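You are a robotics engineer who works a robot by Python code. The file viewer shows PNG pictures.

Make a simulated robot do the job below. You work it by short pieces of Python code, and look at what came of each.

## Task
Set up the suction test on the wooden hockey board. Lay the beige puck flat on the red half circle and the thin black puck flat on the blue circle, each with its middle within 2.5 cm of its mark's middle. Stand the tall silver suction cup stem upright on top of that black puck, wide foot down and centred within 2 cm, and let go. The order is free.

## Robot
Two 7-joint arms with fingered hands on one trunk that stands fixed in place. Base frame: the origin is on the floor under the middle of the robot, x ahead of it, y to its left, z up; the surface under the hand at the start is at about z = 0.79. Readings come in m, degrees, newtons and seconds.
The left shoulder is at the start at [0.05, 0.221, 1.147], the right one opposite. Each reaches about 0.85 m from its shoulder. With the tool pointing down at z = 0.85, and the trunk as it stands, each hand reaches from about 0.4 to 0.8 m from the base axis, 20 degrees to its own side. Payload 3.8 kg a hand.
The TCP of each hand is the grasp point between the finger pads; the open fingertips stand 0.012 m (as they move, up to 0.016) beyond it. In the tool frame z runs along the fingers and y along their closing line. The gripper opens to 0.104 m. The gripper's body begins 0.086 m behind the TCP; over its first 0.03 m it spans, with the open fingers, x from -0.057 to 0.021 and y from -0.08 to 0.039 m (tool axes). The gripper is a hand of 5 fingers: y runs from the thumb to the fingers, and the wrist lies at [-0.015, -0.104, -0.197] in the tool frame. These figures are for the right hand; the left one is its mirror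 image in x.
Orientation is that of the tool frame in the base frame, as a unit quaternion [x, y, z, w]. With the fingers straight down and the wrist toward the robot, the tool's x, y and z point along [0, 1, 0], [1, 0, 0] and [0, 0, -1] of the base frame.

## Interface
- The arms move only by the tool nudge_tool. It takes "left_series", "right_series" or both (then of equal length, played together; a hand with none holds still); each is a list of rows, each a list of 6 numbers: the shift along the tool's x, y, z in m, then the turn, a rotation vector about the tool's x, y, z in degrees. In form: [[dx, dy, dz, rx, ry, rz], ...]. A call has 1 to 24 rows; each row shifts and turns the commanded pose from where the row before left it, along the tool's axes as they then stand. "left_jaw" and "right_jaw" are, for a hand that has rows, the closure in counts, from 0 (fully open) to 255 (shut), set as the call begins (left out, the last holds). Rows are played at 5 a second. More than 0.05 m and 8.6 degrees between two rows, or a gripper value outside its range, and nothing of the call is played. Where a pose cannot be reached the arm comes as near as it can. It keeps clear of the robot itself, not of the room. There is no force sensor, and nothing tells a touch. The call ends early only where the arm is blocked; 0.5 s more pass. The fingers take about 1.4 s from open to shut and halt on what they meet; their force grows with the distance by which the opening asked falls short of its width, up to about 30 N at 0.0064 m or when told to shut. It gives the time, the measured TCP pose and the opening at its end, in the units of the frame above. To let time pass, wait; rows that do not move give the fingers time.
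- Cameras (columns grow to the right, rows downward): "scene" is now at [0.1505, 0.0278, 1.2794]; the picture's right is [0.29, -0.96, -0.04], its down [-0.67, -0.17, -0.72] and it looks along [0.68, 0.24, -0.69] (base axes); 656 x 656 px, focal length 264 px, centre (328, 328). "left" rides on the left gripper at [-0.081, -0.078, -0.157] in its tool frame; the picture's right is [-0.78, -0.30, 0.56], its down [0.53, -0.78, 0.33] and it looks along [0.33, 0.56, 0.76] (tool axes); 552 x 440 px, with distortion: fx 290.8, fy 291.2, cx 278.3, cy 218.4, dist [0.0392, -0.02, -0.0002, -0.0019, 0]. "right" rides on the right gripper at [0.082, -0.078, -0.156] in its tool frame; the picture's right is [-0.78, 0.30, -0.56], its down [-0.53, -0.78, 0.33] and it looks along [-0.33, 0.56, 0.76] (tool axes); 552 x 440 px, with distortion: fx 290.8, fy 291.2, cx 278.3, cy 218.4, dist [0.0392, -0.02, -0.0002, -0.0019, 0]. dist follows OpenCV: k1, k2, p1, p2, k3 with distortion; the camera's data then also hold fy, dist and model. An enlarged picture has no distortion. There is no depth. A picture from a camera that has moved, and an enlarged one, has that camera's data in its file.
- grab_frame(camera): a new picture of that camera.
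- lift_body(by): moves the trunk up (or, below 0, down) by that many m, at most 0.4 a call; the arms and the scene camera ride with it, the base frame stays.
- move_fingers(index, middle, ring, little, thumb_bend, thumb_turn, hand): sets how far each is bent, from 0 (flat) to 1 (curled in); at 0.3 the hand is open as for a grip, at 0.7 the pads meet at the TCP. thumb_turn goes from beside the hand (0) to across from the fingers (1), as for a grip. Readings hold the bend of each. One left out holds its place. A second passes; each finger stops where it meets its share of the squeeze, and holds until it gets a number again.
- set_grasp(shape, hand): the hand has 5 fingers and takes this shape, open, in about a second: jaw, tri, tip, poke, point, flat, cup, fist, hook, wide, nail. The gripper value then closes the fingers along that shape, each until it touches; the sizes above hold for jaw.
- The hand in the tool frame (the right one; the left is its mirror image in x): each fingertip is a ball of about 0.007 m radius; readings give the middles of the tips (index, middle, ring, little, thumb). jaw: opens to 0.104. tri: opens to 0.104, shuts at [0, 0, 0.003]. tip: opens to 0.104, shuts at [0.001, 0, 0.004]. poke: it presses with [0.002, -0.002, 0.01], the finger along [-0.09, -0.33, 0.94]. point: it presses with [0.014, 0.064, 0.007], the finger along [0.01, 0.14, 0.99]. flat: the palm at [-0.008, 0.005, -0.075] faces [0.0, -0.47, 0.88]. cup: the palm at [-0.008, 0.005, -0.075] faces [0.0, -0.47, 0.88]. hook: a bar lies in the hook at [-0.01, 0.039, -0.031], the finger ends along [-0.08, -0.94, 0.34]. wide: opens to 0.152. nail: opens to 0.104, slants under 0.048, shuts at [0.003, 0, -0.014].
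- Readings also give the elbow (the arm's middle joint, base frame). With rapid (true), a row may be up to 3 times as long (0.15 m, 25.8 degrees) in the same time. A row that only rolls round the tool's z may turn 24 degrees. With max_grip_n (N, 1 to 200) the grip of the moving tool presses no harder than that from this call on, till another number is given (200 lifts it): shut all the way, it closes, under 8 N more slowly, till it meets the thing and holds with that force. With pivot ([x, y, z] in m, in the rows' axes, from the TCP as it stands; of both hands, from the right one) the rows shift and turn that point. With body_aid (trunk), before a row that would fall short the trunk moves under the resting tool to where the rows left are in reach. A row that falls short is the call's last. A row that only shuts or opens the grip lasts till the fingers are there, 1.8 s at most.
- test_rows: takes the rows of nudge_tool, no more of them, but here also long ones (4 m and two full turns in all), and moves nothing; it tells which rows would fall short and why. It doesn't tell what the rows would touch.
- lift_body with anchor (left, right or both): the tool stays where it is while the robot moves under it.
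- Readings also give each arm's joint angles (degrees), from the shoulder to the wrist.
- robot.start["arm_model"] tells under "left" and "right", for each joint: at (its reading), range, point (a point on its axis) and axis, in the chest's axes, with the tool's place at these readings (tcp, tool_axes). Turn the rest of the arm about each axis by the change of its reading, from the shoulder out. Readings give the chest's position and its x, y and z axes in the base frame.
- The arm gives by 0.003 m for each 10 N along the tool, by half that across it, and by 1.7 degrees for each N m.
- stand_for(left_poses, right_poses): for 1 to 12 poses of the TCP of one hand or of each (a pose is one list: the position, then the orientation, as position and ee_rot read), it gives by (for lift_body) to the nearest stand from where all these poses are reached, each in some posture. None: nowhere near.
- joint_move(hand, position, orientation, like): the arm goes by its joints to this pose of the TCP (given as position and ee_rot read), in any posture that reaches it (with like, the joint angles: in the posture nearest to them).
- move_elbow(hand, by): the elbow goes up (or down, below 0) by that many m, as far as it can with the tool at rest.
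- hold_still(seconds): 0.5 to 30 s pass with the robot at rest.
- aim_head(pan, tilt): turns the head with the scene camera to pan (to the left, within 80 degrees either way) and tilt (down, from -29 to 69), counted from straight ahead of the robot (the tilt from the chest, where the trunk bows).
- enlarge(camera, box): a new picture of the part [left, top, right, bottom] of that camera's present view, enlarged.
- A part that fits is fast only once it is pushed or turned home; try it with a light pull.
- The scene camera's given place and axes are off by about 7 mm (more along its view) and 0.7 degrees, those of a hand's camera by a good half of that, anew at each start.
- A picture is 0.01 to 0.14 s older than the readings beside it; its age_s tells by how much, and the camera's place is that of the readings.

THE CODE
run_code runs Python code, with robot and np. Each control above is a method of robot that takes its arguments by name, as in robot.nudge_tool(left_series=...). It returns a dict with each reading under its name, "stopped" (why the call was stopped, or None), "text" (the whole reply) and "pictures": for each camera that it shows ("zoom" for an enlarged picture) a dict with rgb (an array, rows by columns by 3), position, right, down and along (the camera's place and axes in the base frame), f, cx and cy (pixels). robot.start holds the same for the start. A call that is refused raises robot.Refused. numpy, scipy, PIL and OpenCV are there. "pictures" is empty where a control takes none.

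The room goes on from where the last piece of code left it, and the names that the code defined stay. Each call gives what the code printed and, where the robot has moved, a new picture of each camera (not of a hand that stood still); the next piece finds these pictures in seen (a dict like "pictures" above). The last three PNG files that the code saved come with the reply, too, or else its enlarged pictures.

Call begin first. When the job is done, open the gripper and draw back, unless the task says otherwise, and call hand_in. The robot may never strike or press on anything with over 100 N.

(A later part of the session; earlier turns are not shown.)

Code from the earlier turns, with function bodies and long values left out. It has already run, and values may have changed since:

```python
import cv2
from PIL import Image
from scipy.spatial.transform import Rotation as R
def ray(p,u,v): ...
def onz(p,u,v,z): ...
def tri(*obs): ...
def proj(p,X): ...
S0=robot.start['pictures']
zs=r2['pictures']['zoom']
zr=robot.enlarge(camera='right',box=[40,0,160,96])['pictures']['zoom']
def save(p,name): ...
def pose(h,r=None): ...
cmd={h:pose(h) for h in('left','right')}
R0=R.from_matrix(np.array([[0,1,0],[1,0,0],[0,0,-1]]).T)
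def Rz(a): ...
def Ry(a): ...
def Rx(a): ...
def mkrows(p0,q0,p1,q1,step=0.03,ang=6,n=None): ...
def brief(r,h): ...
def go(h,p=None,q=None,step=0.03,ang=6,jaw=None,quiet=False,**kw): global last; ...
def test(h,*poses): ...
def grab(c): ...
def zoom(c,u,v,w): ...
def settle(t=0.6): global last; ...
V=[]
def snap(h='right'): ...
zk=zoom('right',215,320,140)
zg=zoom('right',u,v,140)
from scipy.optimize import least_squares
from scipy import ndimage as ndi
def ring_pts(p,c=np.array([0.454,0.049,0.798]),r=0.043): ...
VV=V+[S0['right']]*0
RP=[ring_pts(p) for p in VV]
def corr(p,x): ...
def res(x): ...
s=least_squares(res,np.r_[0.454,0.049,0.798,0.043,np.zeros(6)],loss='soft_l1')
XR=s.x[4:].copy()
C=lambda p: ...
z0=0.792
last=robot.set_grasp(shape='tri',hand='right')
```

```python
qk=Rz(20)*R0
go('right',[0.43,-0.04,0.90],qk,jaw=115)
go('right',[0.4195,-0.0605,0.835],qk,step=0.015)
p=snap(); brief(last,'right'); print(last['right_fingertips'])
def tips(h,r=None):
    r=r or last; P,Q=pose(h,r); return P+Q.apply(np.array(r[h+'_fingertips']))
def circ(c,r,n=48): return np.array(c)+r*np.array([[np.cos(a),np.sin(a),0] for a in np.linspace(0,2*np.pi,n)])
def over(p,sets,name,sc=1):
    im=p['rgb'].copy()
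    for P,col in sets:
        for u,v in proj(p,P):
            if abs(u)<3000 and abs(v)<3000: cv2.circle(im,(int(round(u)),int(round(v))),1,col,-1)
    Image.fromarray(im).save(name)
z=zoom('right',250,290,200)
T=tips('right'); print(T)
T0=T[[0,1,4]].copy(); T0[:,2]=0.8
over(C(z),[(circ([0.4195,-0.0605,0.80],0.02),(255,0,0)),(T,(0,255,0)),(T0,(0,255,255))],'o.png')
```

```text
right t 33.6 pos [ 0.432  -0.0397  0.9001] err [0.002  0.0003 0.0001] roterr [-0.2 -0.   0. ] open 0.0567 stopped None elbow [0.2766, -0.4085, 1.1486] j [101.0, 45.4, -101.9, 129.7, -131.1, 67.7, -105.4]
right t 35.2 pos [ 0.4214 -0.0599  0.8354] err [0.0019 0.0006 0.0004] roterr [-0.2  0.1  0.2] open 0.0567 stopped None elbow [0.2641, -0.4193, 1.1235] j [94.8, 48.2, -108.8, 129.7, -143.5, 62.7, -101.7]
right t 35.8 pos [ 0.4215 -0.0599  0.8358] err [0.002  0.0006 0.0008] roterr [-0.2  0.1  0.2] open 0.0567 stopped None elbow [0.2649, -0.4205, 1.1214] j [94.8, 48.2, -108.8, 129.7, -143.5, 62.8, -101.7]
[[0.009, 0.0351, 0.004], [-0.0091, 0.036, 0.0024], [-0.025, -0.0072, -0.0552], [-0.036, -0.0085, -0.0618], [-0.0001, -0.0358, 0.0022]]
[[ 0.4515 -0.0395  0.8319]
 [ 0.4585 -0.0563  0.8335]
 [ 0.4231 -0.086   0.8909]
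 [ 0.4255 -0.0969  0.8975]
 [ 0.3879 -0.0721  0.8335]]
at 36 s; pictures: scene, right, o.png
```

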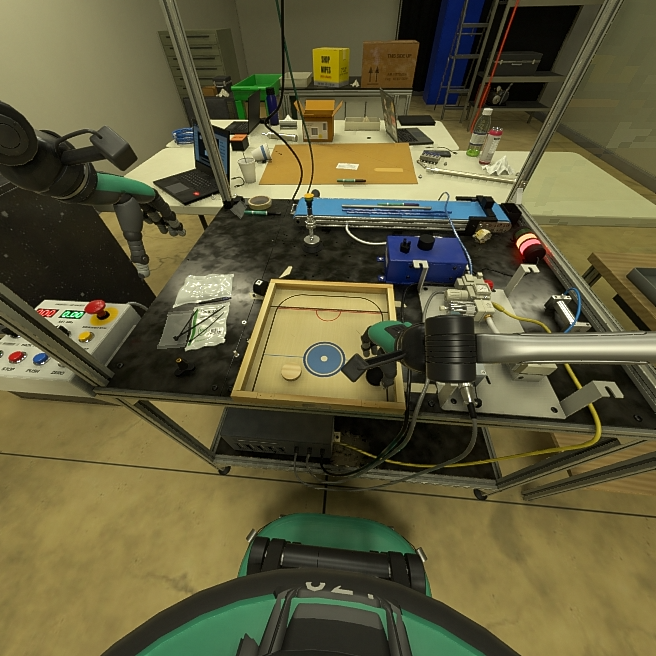

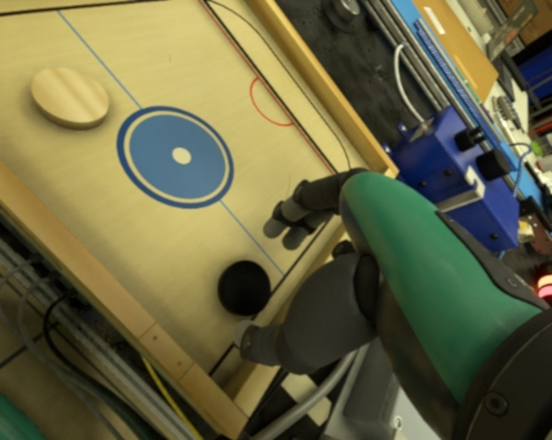

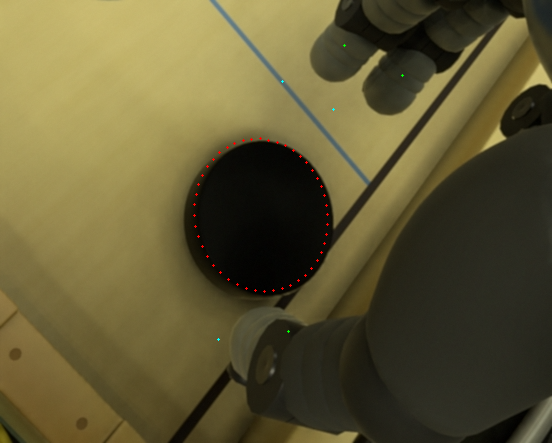

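```python
go('right',[0.4175,-0.0615,0.818],qk,step=0.006)
for zz in(0.814,0.811,0.809,0.807,0.8055,0.804,0.8025):
    go('right',[0.4175,-0.0615,zz],qk,quiet=True)
    P,Q=pose('right'); e=P-cmd['right'][0]
    print(zz,P,e,np.degrees((qk.inv()*Q).as_rotvec()).round(2),tips('right')[[0,1,4],2],last['right_opening'])
    if e[2]>0.0016: break
z=zoom('right',260,290,200)
```

```text
right t 36.8 pos [ 0.4174 -0.0618  0.8182] err [-0.0001 -0.0003  0.0002] roterr [-0.2  0.1  0.2] open 0.0567 stopped None elbow [0.266, -0.4202, 1.1149] j [92.7, 48.0, -109.9, 128.9, -146.7, 61.9, -100.6]
0.814 [ 0.4183 -0.061   0.8151] [0.0008 0.0005 0.0011] [-0.25  0.04  0.21] [0.8113 0.8129 0.8127] 0.0567
0.811 [ 0.4192 -0.0627  0.811 ] [ 0.0017 -0.0012  0.    ] [-0.19  0.13  0.21] [0.8071 0.8087 0.8087] 0.0567
0.809 [ 0.4186 -0.0614  0.8098] [0.0011 0.0001 0.0008] [-0.19  0.13  0.21] [0.8059 0.8075 0.8075] 0.0567
0.807 [ 0.4181 -0.0621  0.8074] [ 0.0006 -0.0006  0.0004] [-0.19  0.13  0.21] [0.8035 0.8051 0.8051] 0.0567
0.8055 [ 0.4192 -0.0619  0.8056] [ 0.0017 -0.0004  0.0001] [-0.16 -0.03  0.21] [0.8017 0.8033 0.8033] 0.0567
0.804 [ 0.4197 -0.0615  0.805 ] [0.0022 0.     0.001 ] [-0.25  0.04  0.21] [0.8012 0.8028 0.8026] 0.057
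0.8025 [ 0.4193 -0.0612  0.8048] [0.0018 0.0003 0.0023] [-0.19  0.13  0.21] [0.8017 0.8025 0.8025] 0.0571
at 41 s; pictures: scene, right, 081_zoom.png
```

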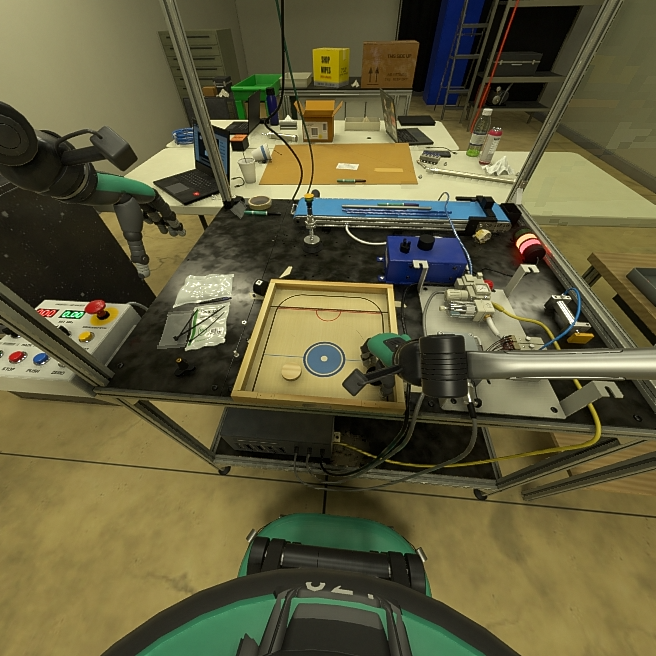

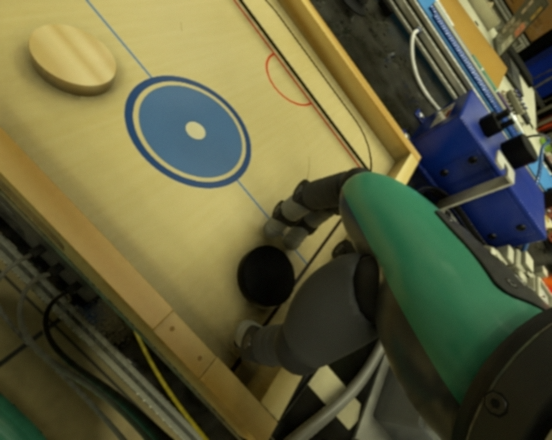

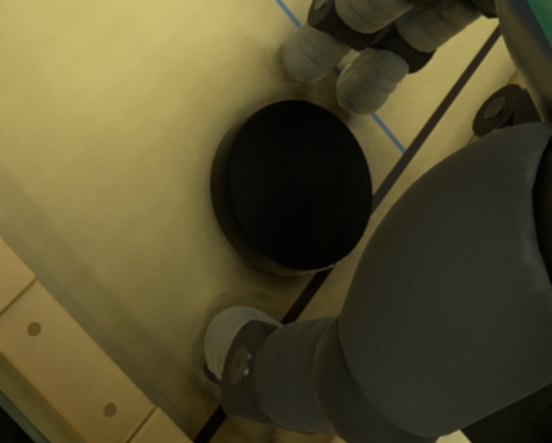

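```python
go('right',[0.4178,-0.0612,0.8053],qk)
last=robot.nudge_tool(right_series=[[0]*6]*6,right_jaw=200,max_grip_n=8); brief(last,'right'); print(last['right_fingertips'])
z=zoom('right',260,290,200); save(z,'a.png')
go('right',[0.4178,-0.0612,0.835],qk,step=0.008); print(last['right_fingertips'])
z=zoom('right',260,290,200); save(z,'b.png')
```

```text
right t 41.2 pos [ 0.4194 -0.062   0.8055] err [ 0.0016 -0.0008  0.0002] roterr [-0.1  0.1  0.3] open 0.0576 stopped None elbow [0.2638, -0.4173, 1.1077] j [91.1, 47.4, -110.6, 127.5, -148.7, 61.0, -100.0]
right t 43.2 pos [ 0.4195 -0.0621  0.8058] err [ 0.0017 -0.0009  0.0005] roterr [-0.2 -0.   0.3] open 0.0344 stopped None elbow [0.2638, -0.4173, 1.1077] j [91.1, 47.4, -110.6, 127.6, -148.8, 61.1, -100.0]
[[0.009, 0.0235, 0.0035], [-0.0092, 0.0246, 0.0041], [-0.025, -0.0059, -0.064], [-0.0353, -0.0062, -0.0691], [0.0, -0.0261, 0.0027]]
right t 44.3 pos [ 0.4195 -0.0625  0.8352] err [ 0.0017 -0.0013  0.0002] roterr [-0.3  0.   0.3] open 0.0344 stopped None elbow [0.262, -0.4248, 1.1216] j [94.2, 48.8, -108.4, 130.3, -144.0, 63.0, -101.9]
[[0.009, 0.0235, 0.0035], [-0.0092, 0.0246, 0.0041], [-0.026, -0.004, -0.0656], [-0.037, -0.0065, -0.0702], [0.0, -0.0261, 0.0027]]
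at 44 s; pictures: scene, right, a.png, b.png
```

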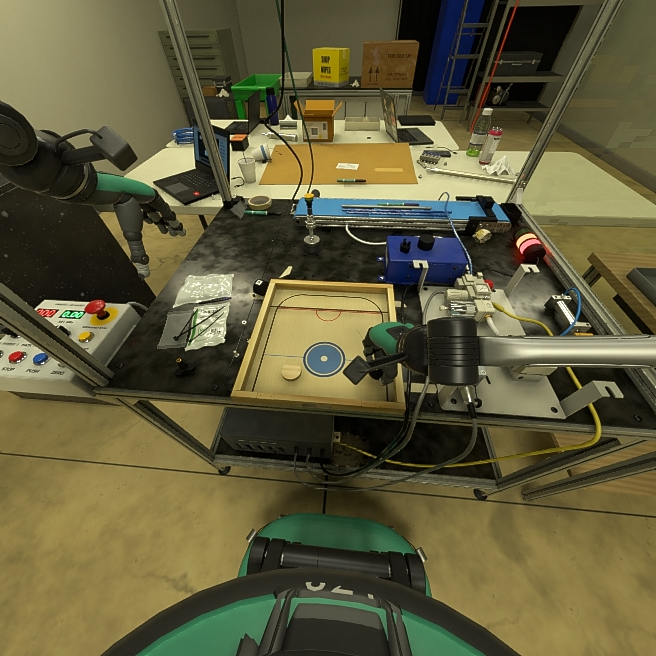

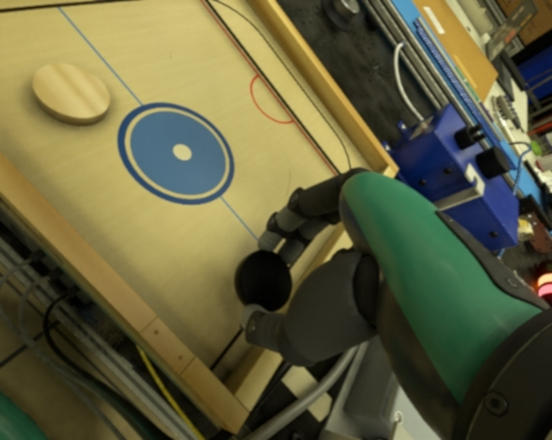

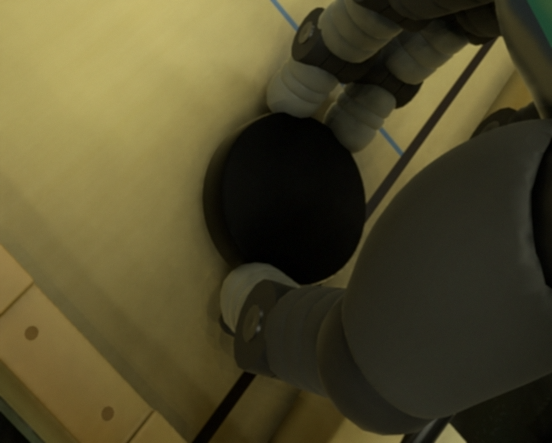

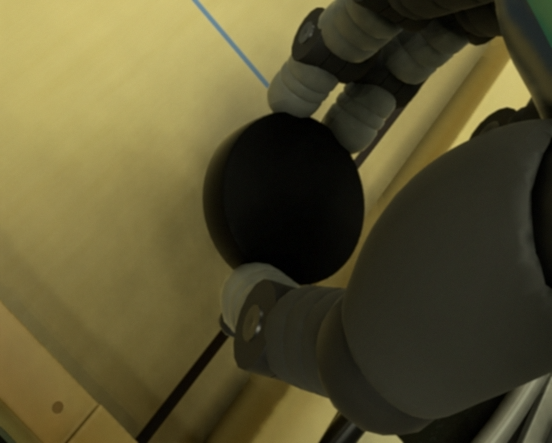

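```python
go('right',[0.457,0.048,0.835],qk,step=0.02); settle()
e=pose('right')[0]-cmd['right'][0]
go('right',np.array([0.4575,0.047,0.811])-[e[0],e[1],0],qk,step=0.007); settle(); brief(last,'right')
z=zoom('right',260,290,200)
```

```text
right t 46.1 pos [0.4587 0.0469 0.8347] err [ 0.0017 -0.0011 -0.0003] roterr [-0.2 -0.   0.3] open 0.0344 stopped None elbow [0.3269, -0.3191, 1.1066] j [92.0, 25.4, -103.3, 111.6, -138.9, 66.9, -99.7]
right t 47.9 pos [0.4577 0.0485 0.8115] err [0.0017 0.0004 0.0005] roterr [-0.2 -0.   0.3] open 0.0358 stopped None elbow [0.3233, -0.3136, 1.0962] j [89.7, 24.5, -104.9, 109.7, -142.1, 65.4, -98.4]
right t 48.5 pos [0.4577 0.0483 0.8117] err [0.0017 0.0002 0.0007] roterr [-0.2 -0.   0.3] open 0.0358 stopped None elbow [0.3233, -0.3136, 1.0962] j [89.7, 24.5, -104.9, 109.8, -142.1, 65.4, -98.4]
at 49 s; pictures: scene, right, 093_zoom.png
```

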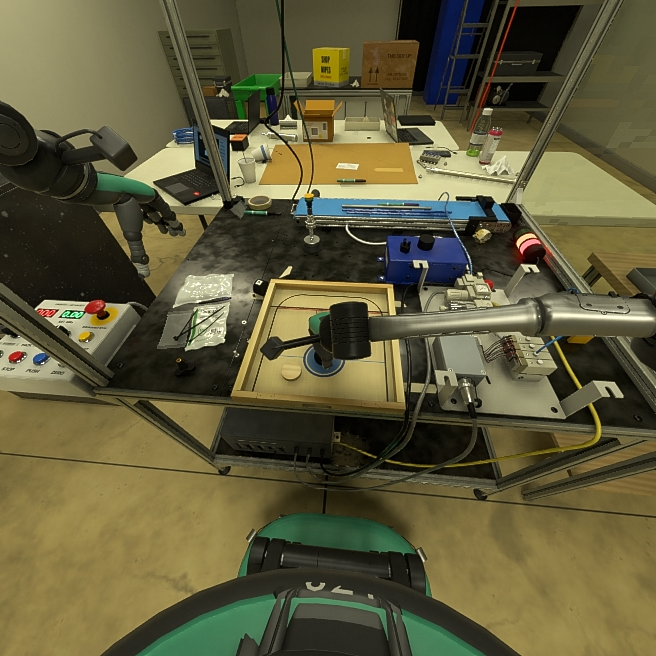

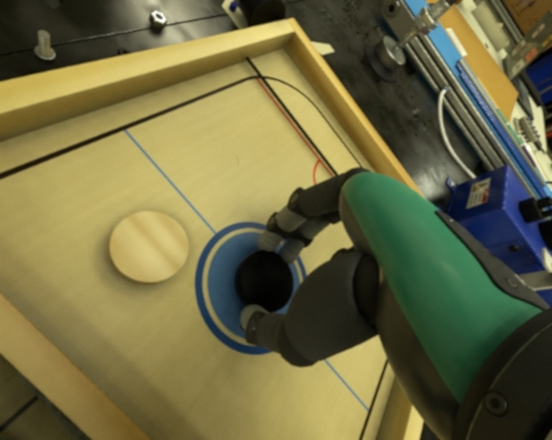

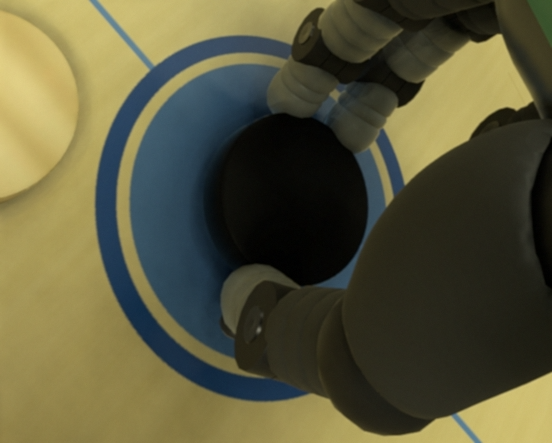

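```python
c=cmd['right'][0].copy()
go('right',[c[0],c[1]-0.0008,0.8048],qk,step=0.003); settle(); brief(last,'right')
last=robot.nudge_tool(right_series=[[0]*6]*4,right_jaw=120); brief(last,'right')
go('right',[c[0],c[1],0.88],qk,step=0.015)
p=snap(); u,v=proj(C(p),[0.4575,0.047,0.795])[0]; z=zoom('right',u,v,180)
```

```text
right t 49.5 pos [0.458  0.0483 0.8058] err [0.002 0.001 0.001] roterr [-0.1  0.2  0.2] open 0.0358 stopped None elbow [0.3245, -0.3149, 1.0945] j [89.1, 24.4, -105.4, 109.3, -142.9, 64.9, -98.2]
right t 50.1 pos [0.4579 0.048  0.8058] err [0.0019 0.0007 0.001 ] roterr [-0.3  0.1  0.2] open 0.0358 stopped None elbow [0.3245, -0.3149, 1.0945] j [89.1, 24.4, -105.3, 109.3, -142.8, 64.9, -98.2]
right t 52.4 pos [0.4581 0.0478 0.8056] err [0.0021 0.0005 0.0008] roterr [-0.3 -0.1  0.2] open 0.0544 stopped None elbow [0.3245, -0.3149, 1.0945] j [89.1, 24.5, -105.4, 109.3, -142.9, 64.9, -98.2]
right t 54.0 pos [0.4578 0.049  0.88  ] err [0.0018 0.0009 0.    ] roterr [-0.3  0.1  0.2] open 0.0553 stopped None elbow [0.324, -0.3212, 1.1309] j [96.1, 26.2, -99.6, 114.1, -133.0, 70.1, -101.8]
at 55 s; pictures: scene, right, 101_zoom.png
```

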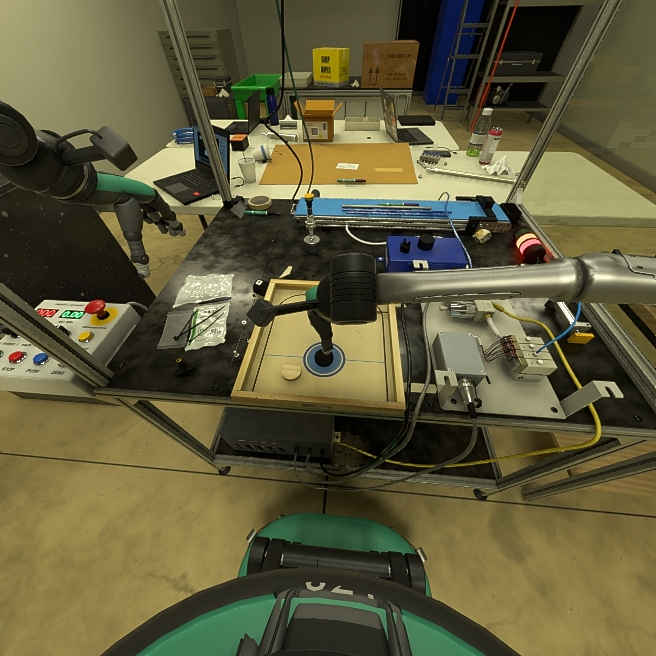

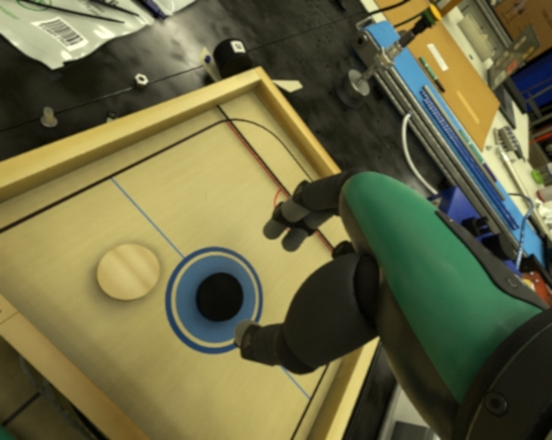

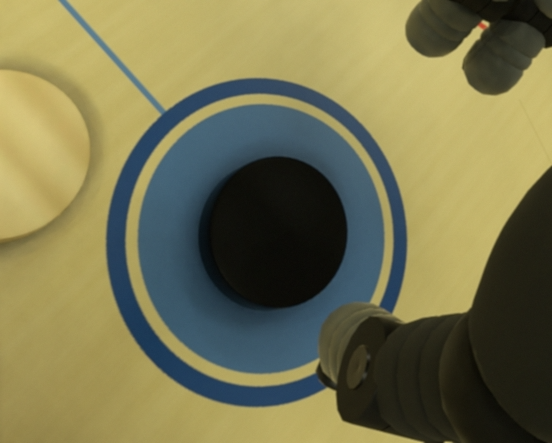

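```python
ZF=0.795
def res2(x): return np.r_[res(x),(x[2]-ZF)/0.0005]
s=least_squares(res2,s.x,loss='soft_l1'); XR=s.x[4:].copy(); print(s.x)
print('puck',onz(C(z),278,231,ZF+0.009))
go('right',[0.52,0.0,0.90],Rz(10)*R0); p=snap(); u,v=proj(C(p),[0.595,0.048,0.795])[0]; c1=zoom('right',u,v,110); save(c1,'c1.png')
go('right',[0.66,-0.03,0.93],Rz(10)*R0); p=snap(); u,v=proj(C(p),[0.595,0.048,0.795])[0]; c2=zoom('right',u,v,130); save(c2,'c2.png')
go('right',[0.70,0.0,1.0],Rz(35)*R0); p=snap(); u,v=proj(C(p),[0.87,0.124,0.88])[0]; st1=zoom('right',u,v,200); save(st1,'st1.png')
```

```text
[ 0.4578  0.047   0.7949  0.0447  0.0031 -0.0012 -0.0005  0.0015  0.0141
  0.0127]
puck [0.4539 0.0468 0.804 ]
right t 55.8 pos [ 0.5212 -0.0011  0.8991] err [ 0.0012 -0.0011 -0.0009] roterr [-0.   0.3  0.2] open 0.0553 stopped None elbow [0.318, -0.3404, 1.1434] j [98.7, 30.4, -98.6, 107.1, -128.2, 69.7, -103.8]
right t 57.8 pos [ 0.665  -0.031   0.9318] err [ 0.005  -0.001   0.0018] roterr [0.1 0.2 0. ] open 0.0553 stopped None elbow [0.3348, -0.2994, 1.148] j [99.1, 21.3, -94.4, 72.2, -114.8, 59.8, -130.9]
right t 59.6 pos [ 0.695  -0.0051  0.9918] err [-0.005  -0.0051 -0.0082] roterr [ 0.2 -0.1  3. ] open 0.0553 stopped None elbow [0.3422, -0.2529, 1.1599] j [100.5, 12.0, -85.4, 50.5, -96.0, 58.8, -172.5]
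at 60 s; pictures: scene, right, c1.png, c2.png, st1.png
```

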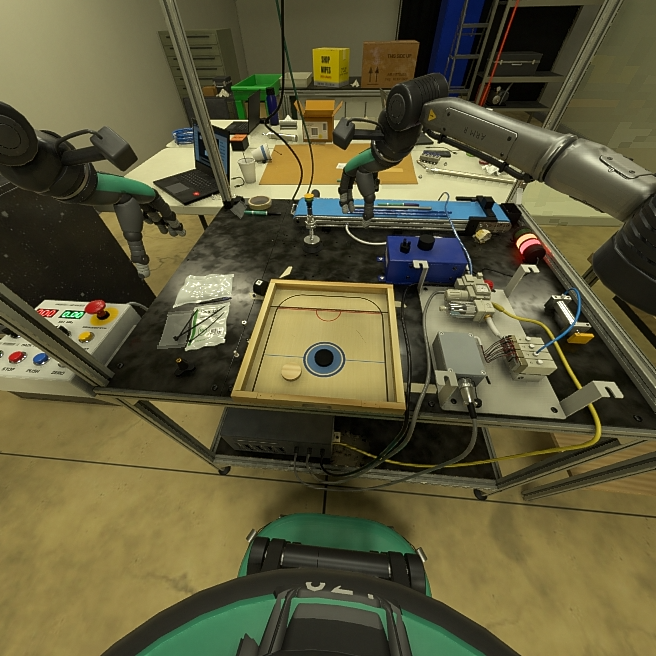

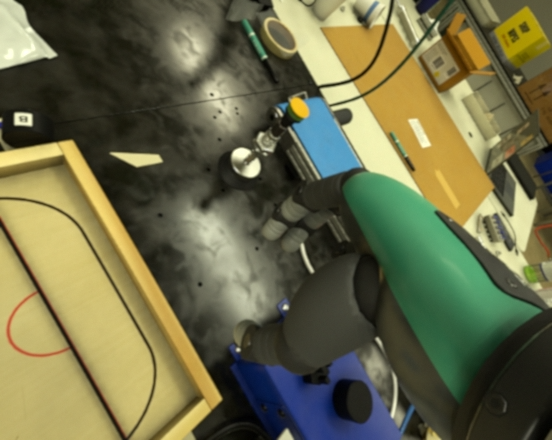

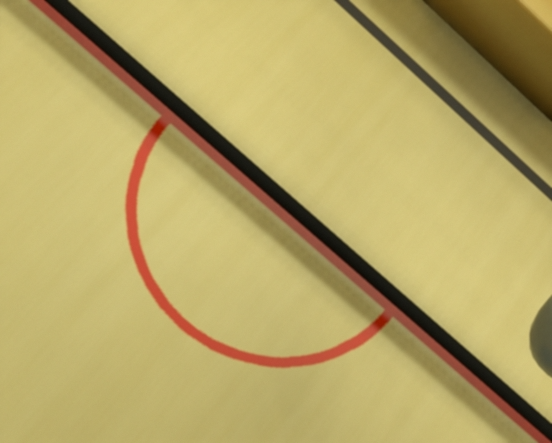

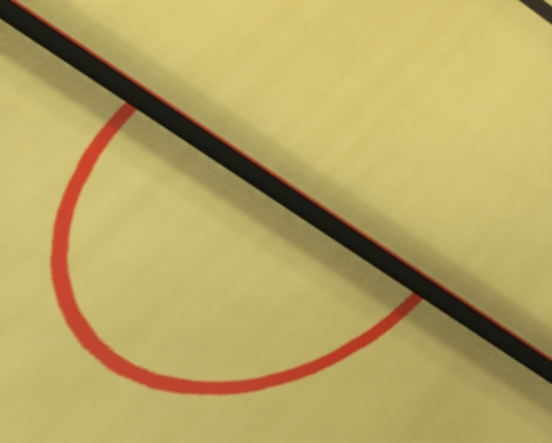

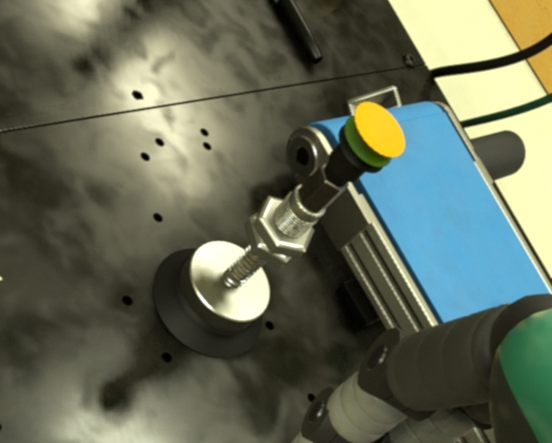

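```python
print(last['text'][-400:])
print('puck dia check')
print('red ends',onz(C(c1),168,114,ZF),onz(C(c1),392,311,ZF),'arc',onz(C(c1),190,331,ZF),onz(C(c2),100,355,ZF))
for zz in(0.799,0.801,0.803,0.805):
    print(zz,onz(C(c1),288,208,zz),onz(C(c2),276,188,zz))
for k,(a,b) in dict(A=((138,292),(127,300)),B=((249,360),(166,357)),Cc=((111,148),(157,217)),base=((279,207),(231,281))).items():
    print(k,tri((C(zr),*a),(C(st1),*b)))
print('base',tri((C(zr),279,207),(C(st1),231,281),(zs,301,420)))
print('top',tri((C(st1),380,129),(zs,320,178)))
for k,v in dict(top=(380,129),nut=(290,219),base=(231,281)).items():
    o,d=ray(C(st1),*v); t=(np.array([0.873,0.123])-o[:2])@d[:2]/(d[:2]@d[:2]); print(k,o+t*d)
go('right',[0.60,-0.10,1.0],Rz(10)*R0); settle(); brief(last,'right')
```

```text
9, 0.003], [-0.0247, -0.0068, -0.0558], [-0.0373, -0.009, -0.062], [0.0006, -0.0365, 0.0032]]
right_joint angles: [100.5, 12.2, -85.5, 50.8, -96.2, 58.7, -172.2]
right_elbow: [0.3418, -0.2559, 1.1585]
trunk travel left (down, up): [-0.225, 0.231]
chest position: [0.0117, -0.0004, 1.1513]
chest axes: [[0.9898, 0.0, -0.1422], [0.0, 1.0, -0.0001], [0.1422, 0.0001, 0.9898]]
head pan, tilt: [5.1, 42.1]
puck dia check
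red ends [0.5985 0.0795 0.795 ] [0.5974 0.0189 0.795 ] arc [0.5642 0.0486 0.795 ] [0.5671 0.0533 0.795 ]
0.799 [0.5975 0.0495 0.799 ] [0.6001 0.0516 0.799 ]
0.801 [0.5962 0.0496 0.801 ] [0.5999 0.0515 0.801 ]
0.803 [0.5949 0.0497 0.803 ] [0.5997 0.0514 0.803 ]
0.805 [0.5936 0.0499 0.805 ] [0.5995 0.0512 0.805 ]
A (array([0.8392, 0.1417, 0.7832]), [0.0007, 0.0007])
B (array([0.8416, 0.1041, 0.7841]), [0.0008, 0.0008])
Cc (array([0.8915, 0.1854, 0.7779]), [0.0005, 0.0005])
base (array([0.8888, 0.1248, 0.8084]), [0.0003, 0.0003])
base (array([0.8961, 0.1287, 0.8009]), [0.0004, 0.0017, 0.002])
top (array([0.9025, 0.1309, 0.9357]), [0.0009, 0.0009])
top [0.8739 0.1205 0.9546]
nut [0.8738 0.1208 0.8851]
base [0.874  0.1199 0.8248]
right t 61.7 pos [ 0.5911 -0.0976  0.9928] err [-0.0089  0.0024 -0.0072] roterr [-0.3  0.2  2.9] open 0.0553 stopped None elbow [0.2891, -0.388, 1.1772] j [105.6, 40.5, -92.0, 98.5, -113.9, 69.2, -124.0]
right t 62.3 pos [ 0.5914 -0.0974  0.9924] err [-0.0086  0.0026 -0.0076] roterr [0.2 0.  2.9] open 0.0553 stopped None elbow [0.2891, -0.388, 1.1772] j [105.6, 40.4, -92.0, 98.3, -113.8, 69.3, -124.3]
at 62 s; pictures: scene, right
```

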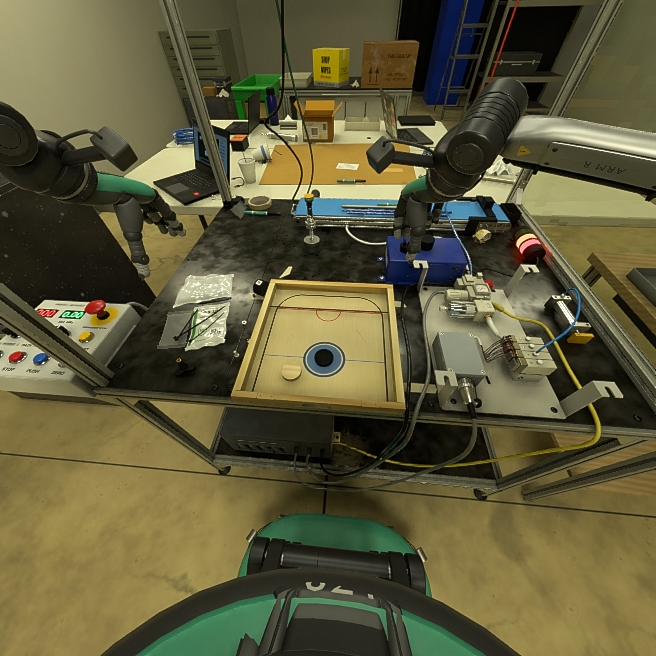

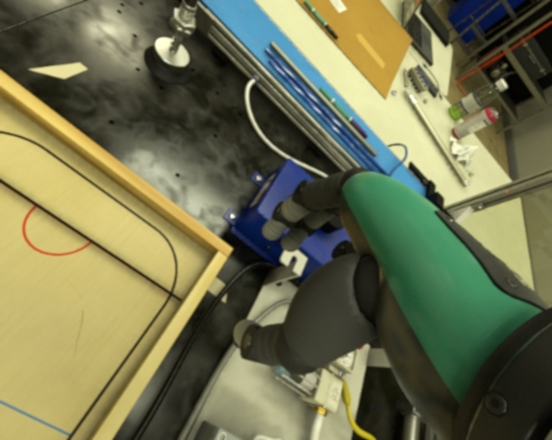

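```python
cmd['right']=pose('right')
go('right',[0.55,-0.24,1.06],R0)
last=robot.set_grasp(shape='tri',hand='left')
cmd['left']=pose('left')
L=[]
go('left',[0.50,0.20,0.98],R0); L.append(snap('left'))
go('left',[0.46,0.13,0.92],Rz(-10)*R0); L.append(snap('left')); save(L[-1],'L1.png')
go('left',[0.48,0.11,0.92],Rz(-45)*R0); L.append(snap('left')); save(L[-1],'L2.png')
go('left',[0.45,0.11,0.90],Rz(-80)*R0); L.append(snap('left'))
```

```text
right t 63.8 pos [ 0.5493 -0.2426  1.06  ] err [-0.0007 -0.0026  0.    ] roterr [-0.2  0.3  0. ] open 0.0553 stopped None elbow [0.2034, -0.4697, 1.1874] j [112.3, 63.7, -88.3, 108.7, -105.9, 75.3, -133.0]
left t 66.3 pos [0.5013 0.1999 0.9802] err [ 0.0013 -0.0001  0.0002] roterr [0.1 0.1 0. ] open 0.1018 stopped None elbow [0.2121, 0.3951, 0.975] j [45.1, 39.6, -22.5, 123.3, 37.0, -102.6, 37.7]
left t 68.1 pos [0.461  0.1284 0.9194] err [ 0.001  -0.0016 -0.0006] roterr [-0.2 -0.1 -0.3] open 0.1018 stopped None elbow [0.1881, 0.3866, 0.9486] j [37.0, 37.4, -31.0, 130.1, 30.9, -96.1, 38.5]
left t 70.4 pos [0.4841 0.1101 0.9196] err [ 0.0041  0.0001 -0.0004] roterr [-0.6  0.1 -0.2] open 0.1018 stopped None elbow [0.2034, 0.3909, 0.9625] j [41.6, 38.4, -29.2, 118.4, 55.6, -83.3, 2.0]
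left t 72.6 pos [0.4521 0.1105 0.9006] err [0.0021 0.0005 0.0006] roterr [-0.3  0.3  0.1] open 0.1018 stopped None elbow [0.2042, 0.3956, 0.9681] j [42.5, 39.6, -29.8, 111.4, 77.6, -86.0, -34.6]
at 73 s; pictures: scene, right, left, L1.png, L2.png
```

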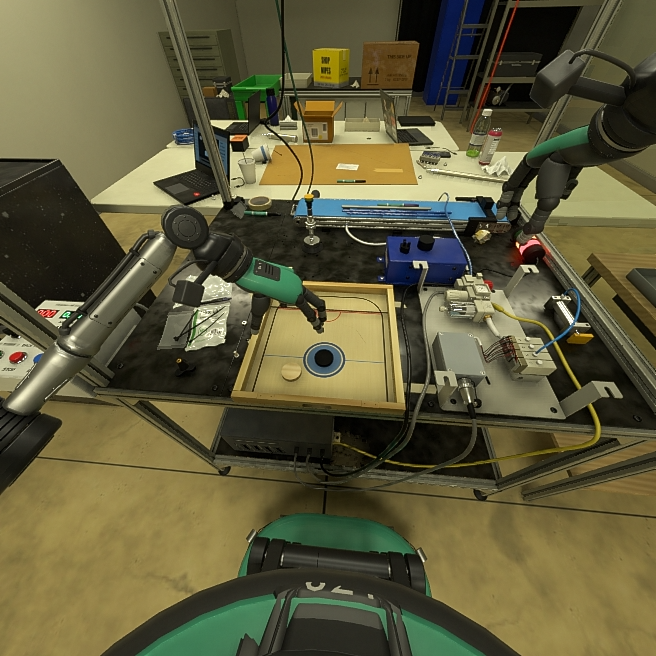

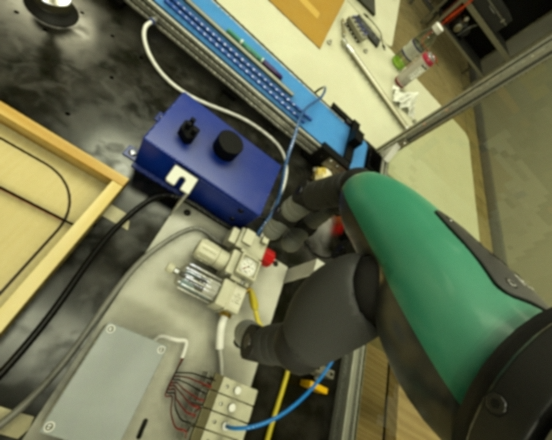

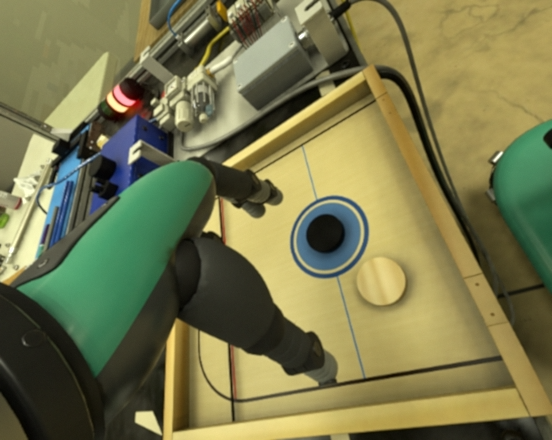

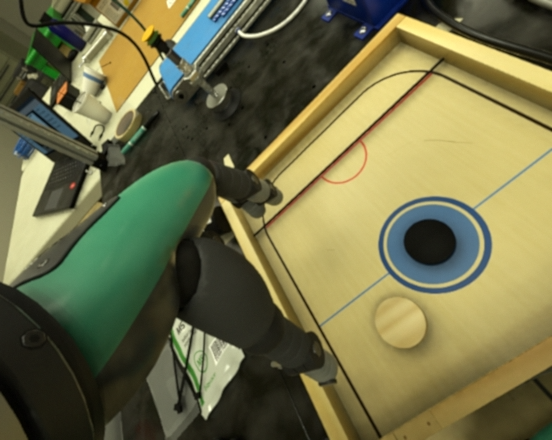

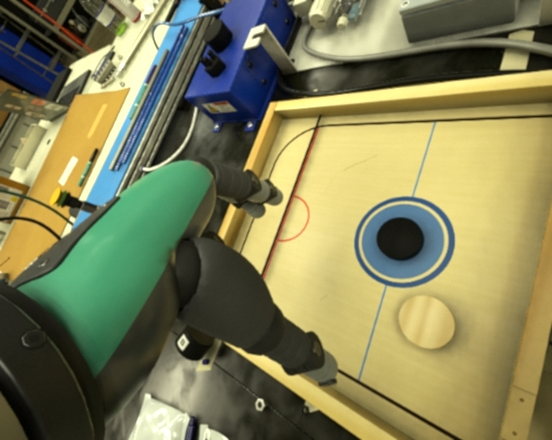

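```python
VVr,RPr=VV,RP
VV=L; RP=[ring_pts(p,np.array([0.4578,0.047,0.795]),0.0447) for p in VV]; print([len(x) for x in RP])
sl=least_squares(res2,np.r_[0.4578,0.047,0.795,0.0447,np.zeros(6)],loss='soft_l1'); print(sl.x,np.std(sl.fun),np.sqrt(np.diag(np.linalg.inv(sl.jac.T@sl.jac))))
XL=sl.x[4:].copy(); CL=lambda p:corr(p,XL)
for p,uv in zip(L[1:],[(400,322),(427,321),(381,281)]): print('beige',onz(CL(p),*uv,0.804))
for p,uv in zip(L[1:],[(430,242),(400,239),(325,233)]): print('black',onz(CL(p),*uv,0.804))
qg=Rz(-90)*R0
go('left',[0.4175,0.1115,0.88],qg,jaw=115)
go('left',[0.4175,0.1115,0.83],qg,step=0.015); settle(); brief(last,'left')
z=zoom('left',300,290,200); T=tips('left'); T0=T[[0,1,4]].copy(); T0[:,2]=0.802; print(T)
over(CL(z),[(circ([0.4175,0.1115,0.804],0.02),(255,0,0)),(T,(0,255,0)),(T0,(0,255,255))],'o.png')
```

```text
[22, 45, 45, 45]
[ 0.4607  0.0477  0.795   0.0443 -0.0024  0.0022  0.0024 -0.0067 -0.0049
  0.0028] 0.3250993297018463 [0.0003 0.0003 0.0005 0.0001 0.0008 0.0016 0.0009 0.0055 0.0028 0.0019]
beige [0.4203 0.11   0.804 ]
beige [0.4201 0.1101 0.804 ]
beige [0.4201 0.1113 0.804 ]
black [0.4573 0.0476 0.804 ]
black [0.4577 0.0493 0.804 ]
black [0.4576 0.0497 0.804 ]
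left t 74.0 pos [0.4182 0.1121 0.8805] err [0.0007 0.0006 0.0005] roterr [-0.2  0.5 -0.2] open 0.0619 stopped None elbow [0.1849, 0.408, 0.9639] j [38.4, 41.8, -30.0, 114.1, 81.4, -86.6, -43.2]
left t 75.4 pos [0.4199 0.1117 0.8303] err [0.0024 0.0002 0.0003] roterr [-0.3  0.3 -0.1] open 0.0555 stopped None elbow [0.1745, 0.4026, 0.9484] j [33.9, 41.4, -32.1, 110.9, 78.1, -81.7, -48.3]
left t 76.0 pos [0.4199 0.1118 0.8305] err [0.0024 0.0003 0.0005] roterr [-0.3  0.3 -0.1] open 0.0555 stopped None elbow [0.1711, 0.4009, 0.9523] j [33.9, 41.4, -32.1, 110.9, 78.1, -81.7, -48.3]
[[0.4108 0.077  0.8266]
 [0.4285 0.0772 0.8268]
 [0.4442 0.1193 0.8851]
 [0.4554 0.1206 0.8916]
 [0.4199 0.1477 0.8272]]
at 76 s; pictures: scene, left, o.png
```

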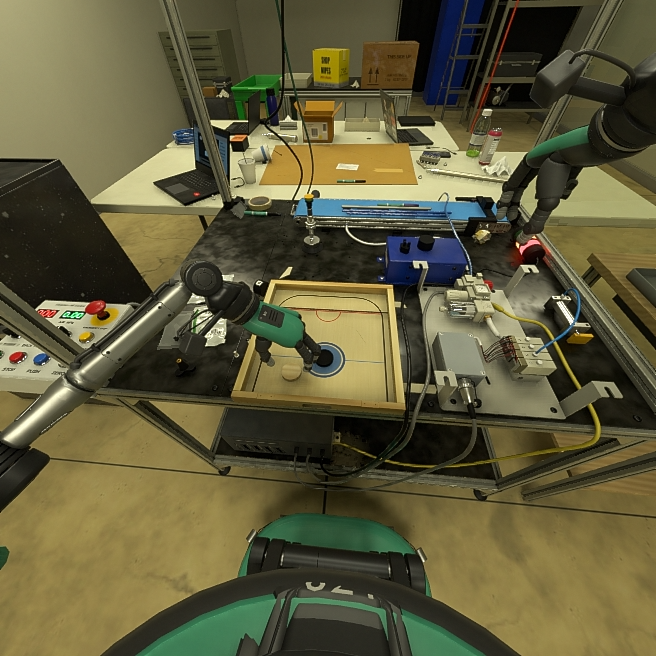

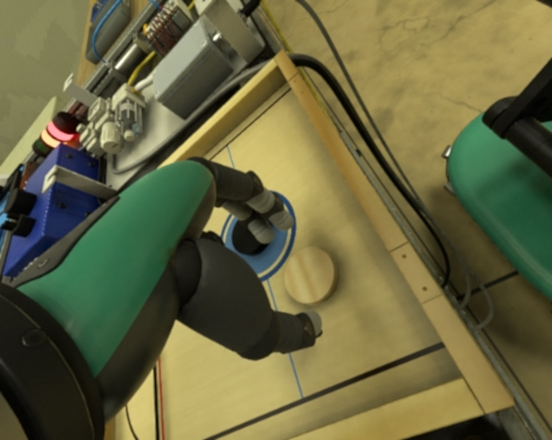

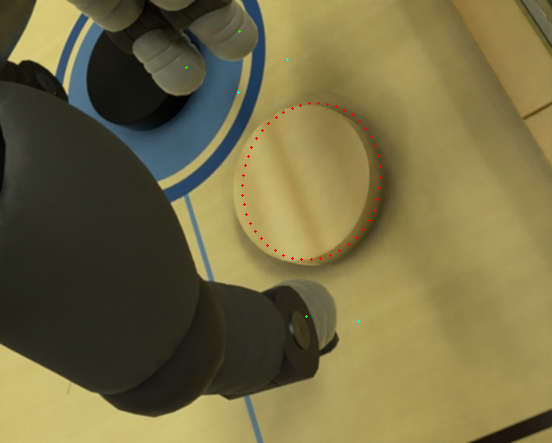

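```python
go('left',[0.418,0.111,0.814],qg,step=0.006)
for zz in(0.810,0.8075,0.806,0.8045,0.803):
    go('left',[0.418,0.111,zz],qg,quiet=True)
    P,Q=pose('left'); e=P-cmd['left'][0]
    print(zz,P,e,np.degrees((qg.inv()*Q).as_rotvec()).round(2),tips('left')[[0,1,4],2],last['left_opening'])
    if e[2]>0.0015: break
zc=P[2]
go('left',[0.418,0.111,zc+0.0004],qg)
last=robot.nudge_tool(left_series=[[0]*6]*6,left_jaw=200,max_grip_n=8); brief(last,'left'); print(last['left_fingertips'])
z=zoom('left',300,290,200); save(z,'a.png')
go('left',[0.418,0.111,0.835],qg,step=0.008); print(last['left_fingertips'])
z=zoom('left',300,290,200); save(z,'b.png')
```

```text
left t 76.8 pos [0.4208 0.1098 0.8136] err [ 0.0028 -0.0012 -0.0004] roterr [-0.3  0.3 -0.1] open 0.0555 stopped None elbow [0.1685, 0.3998, 0.9464] j [32.7, 41.0, -33.0, 109.6, 77.1, -80.1, -49.7]
0.81 [0.4191 0.1097 0.8107] [ 0.0011 -0.0013  0.0007] [-0.34  0.34 -0.11] [0.8068 0.807  0.8074] 0.0555
0.8075 [0.4207 0.1106 0.8079] [ 0.0027 -0.0004  0.0004] [-0.34  0.34 -0.11] [0.804  0.8042 0.8046] 0.0555
0.806 [0.4216 0.1105 0.8063] [ 0.0036 -0.0005  0.0003] [-0.34  0.34 -0.11] [0.8024 0.8026 0.803 ] 0.0555
0.8045 [0.4211 0.1106 0.805 ] [ 0.0031 -0.0004  0.0005] [-0.34  0.34 -0.23] [0.8011 0.8013 0.8017] 0.0555
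0.803 [0.4212 0.1103 0.8049] [ 0.0032 -0.0007  0.0019] [-0.23  0.34 -0.34] [0.8009 0.8011 0.8016] 0.0566
left t 80.0 pos [0.4214 0.1102 0.8054] err [ 0.0034 -0.0008  0.0001] roterr [-0.3  0.3 -0.3] open 0.0571 stopped None elbow [0.1685, 0.4022, 0.944] j [32.1, 40.8, -33.4, 108.9, 76.5, -79.3, -50.6]
left t 82.0 pos [0.4213 0.1102 0.8055] err [ 0.0033 -0.0008  0.0002] roterr [-0.3  0.3 -0.3] open 0.0338 stopped None elbow [0.1685, 0.4022, 0.944] j [32.0, 40.9, -33.4, 108.9, 76.6, -79.2, -50.6]
[[-0.0088, 0.0233, 0.0043], [0.0098, 0.023, 0.0038], [0.0246, -0.0067, -0.0638], [0.0368, -0.0076, -0.0702], [0.0, -0.0268, 0.0027]]
left t 83.3 pos [0.4195 0.111  0.8362] err [0.0015 0.     0.0012] roterr [-0.3  0.3 -0.3] open 0.0334 stopped None elbow [0.173, 0.4029, 0.9538] j [34.3, 41.5, -32.0, 111.5, 78.4, -82.1, -47.6]
[[-0.0093, 0.0238, 0.0038], [0.0098, 0.023, 0.0038], [0.0251, -0.0051, -0.065], [0.0369, -0.0047, -0.0705], [0.0, -0.0268, 0.0027]]
at 83 s; pictures: scene, left, a.png, b.png
```

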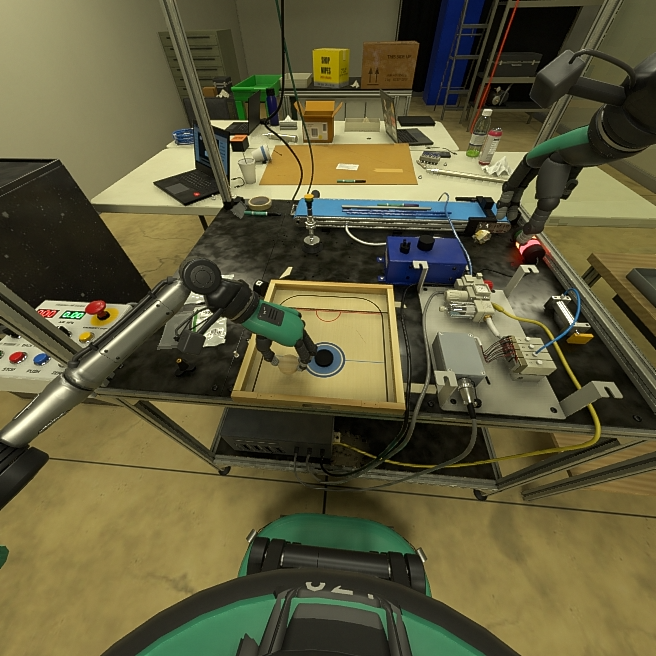

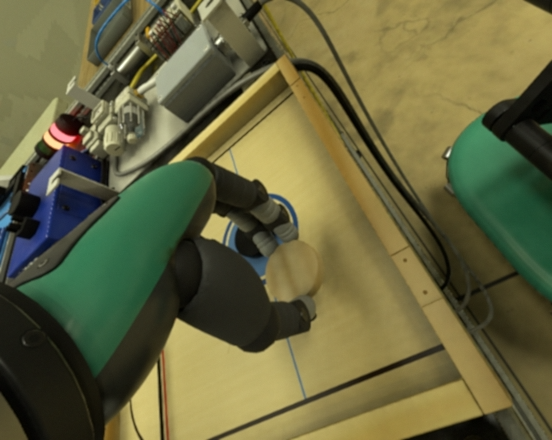

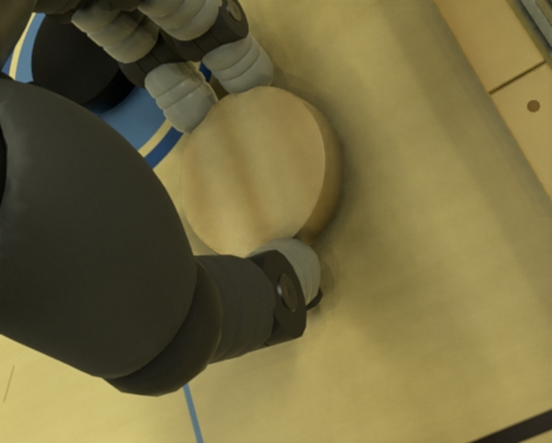

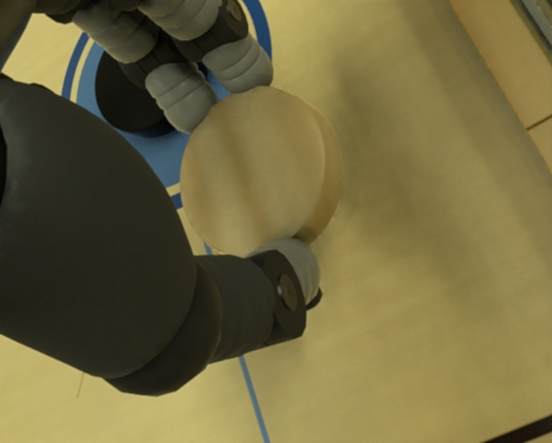

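```python
go('left',[0.50,0.10,0.84],qg,step=0.02)
go('left',[0.566,0.049,0.835],qg,step=0.02); settle()
e=pose('left')[0]-cmd['left'][0]
go('left',np.array([0.568,0.049,0.8085])-[e[0],e[1],0],qg,step=0.007); settle(); brief(last,'left')
z=zoom('left',270,280,240); save(z,'a.png')
zz=zoom('scene',327,315,80); save(zz,'b.png')
```

```text
left t 84.8 pos [0.5026 0.0986 0.8393] err [ 0.0026 -0.0014 -0.0007] roterr [-0.3  0.3 -0.2] open 0.0334 stopped None elbow [0.2331, 0.3556, 0.9608] j [47.5, 30.9, -36.0, 90.7, 77.2, -85.1, -54.4]
left t 86.2 pos [0.5678 0.0486 0.8353] err [ 0.0018 -0.0004  0.0003] roterr [-0.3  0.2 -0.2] open 0.0334 stopped None elbow [0.2858, 0.2889, 0.9859] j [59.1, 17.4, -40.3, 68.1, 73.8, -83.4, -60.1]
left t 88.0 pos [0.5683 0.0478 0.8089] err [ 0.0019 -0.0013  0.0004] roterr [-0.3  0.3 -0.2] open 0.0334 stopped None elbow [0.2824, 0.2877, 0.9772] j [57.5, 16.7, -40.8, 65.6, 73.0, -81.0, -62.7]
left t 88.6 pos [0.5686 0.0479 0.8086] err [ 0.0022 -0.0012  0.0001] roterr [-0.3  0.3 -0.3] open 0.0334 stopped None elbow [0.2824, 0.2877, 0.9772] j [57.5, 16.7, -40.8, 65.5, 73.0, -81.0, -62.8]
at 89 s; pictures: scene, left, a.png, b.png
```

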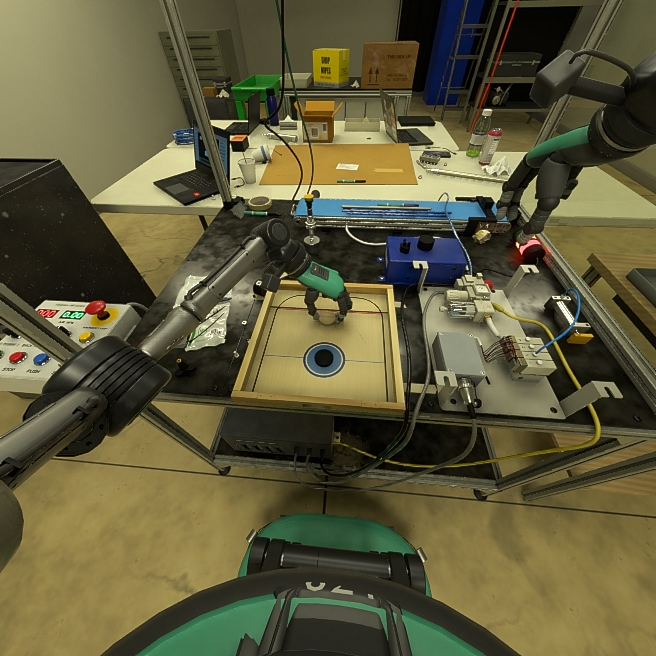

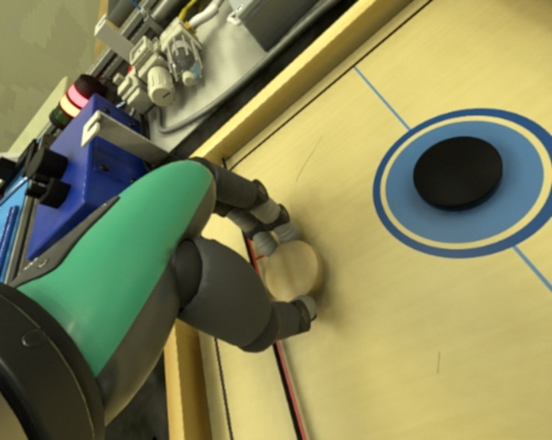

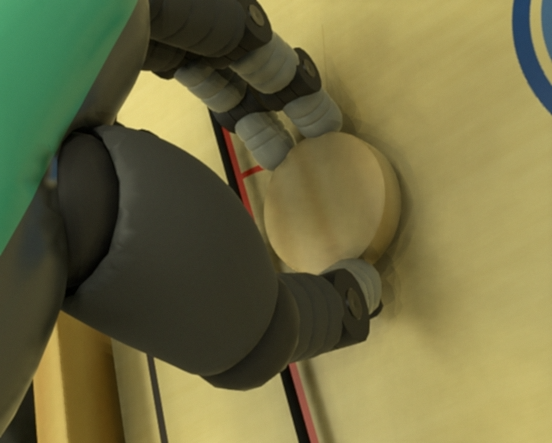

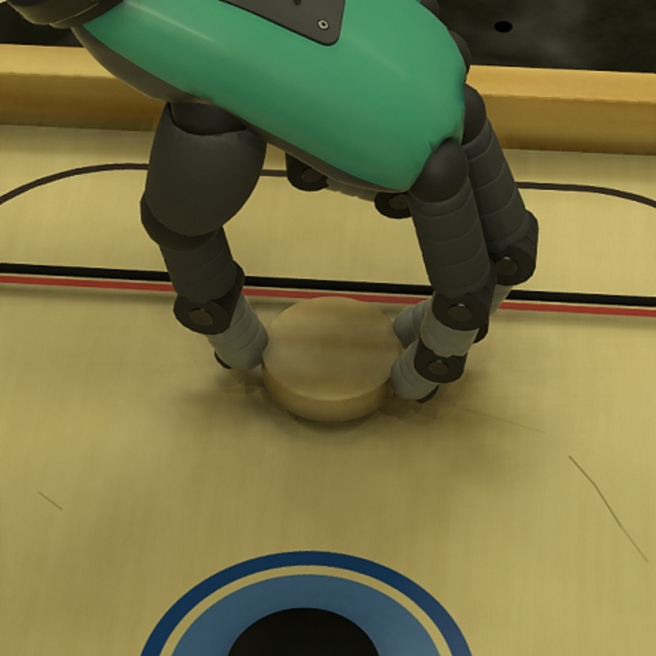

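```python
zc_=CL(z)
print('red line',onz(zc_,307,420,ZF),onz(zc_,231,150,ZF),'arc end',onz(zc_,241,176,ZF))
for h in(0.799,0.801,0.803): print('cord',h,onz(zc_,297,420,h),onz(zc_,221,150,h))
print('puck',onz(zc_,325,204,0.807))
print('scene red',onz(zz,150,287,ZF),onz(zz,560,307,ZF),'puck',onz(zz,333,347,0.807), 'far edge',onz(zz,335,296,0.807))
for h in(0.799,0.801,0.803): print('cord',h,onz(zz,150,275,h),onz(zz,560,296,h))
```

```text
red line [0.6015 0.0975 0.795 ] [0.6012 0.0102 0.795 ] arc end [0.6003 0.0211 0.795 ]
cord 0.799 [0.6019 0.0971 0.799 ] [0.6025 0.0106 0.799 ]
cord 0.801 [0.6006 0.0975 0.801 ] [0.6012 0.012  0.801 ]
cord 0.803 [0.5993 0.0978 0.803 ] [0.5998 0.0134 0.803 ]
puck [0.5686 0.0512 0.807 ]
scene red [0.5956 0.1097 0.795 ] [ 0.5967 -0.0141  0.795 ] puck [0.5647 0.0511 0.807 ] far edge [0.5848 0.0523 0.807 ]
cord 0.799 [0.5968 0.1095 0.799 ] [ 0.5974 -0.0138  0.799 ]
cord 0.801 [0.5949 0.1091 0.801 ] [ 0.5955 -0.0137  0.801 ]
cord 0.803 [0.593  0.1087 0.803 ] [ 0.5936 -0.0136  0.803 ]
at 89 s; pictures: none, as the robot has not moved
```

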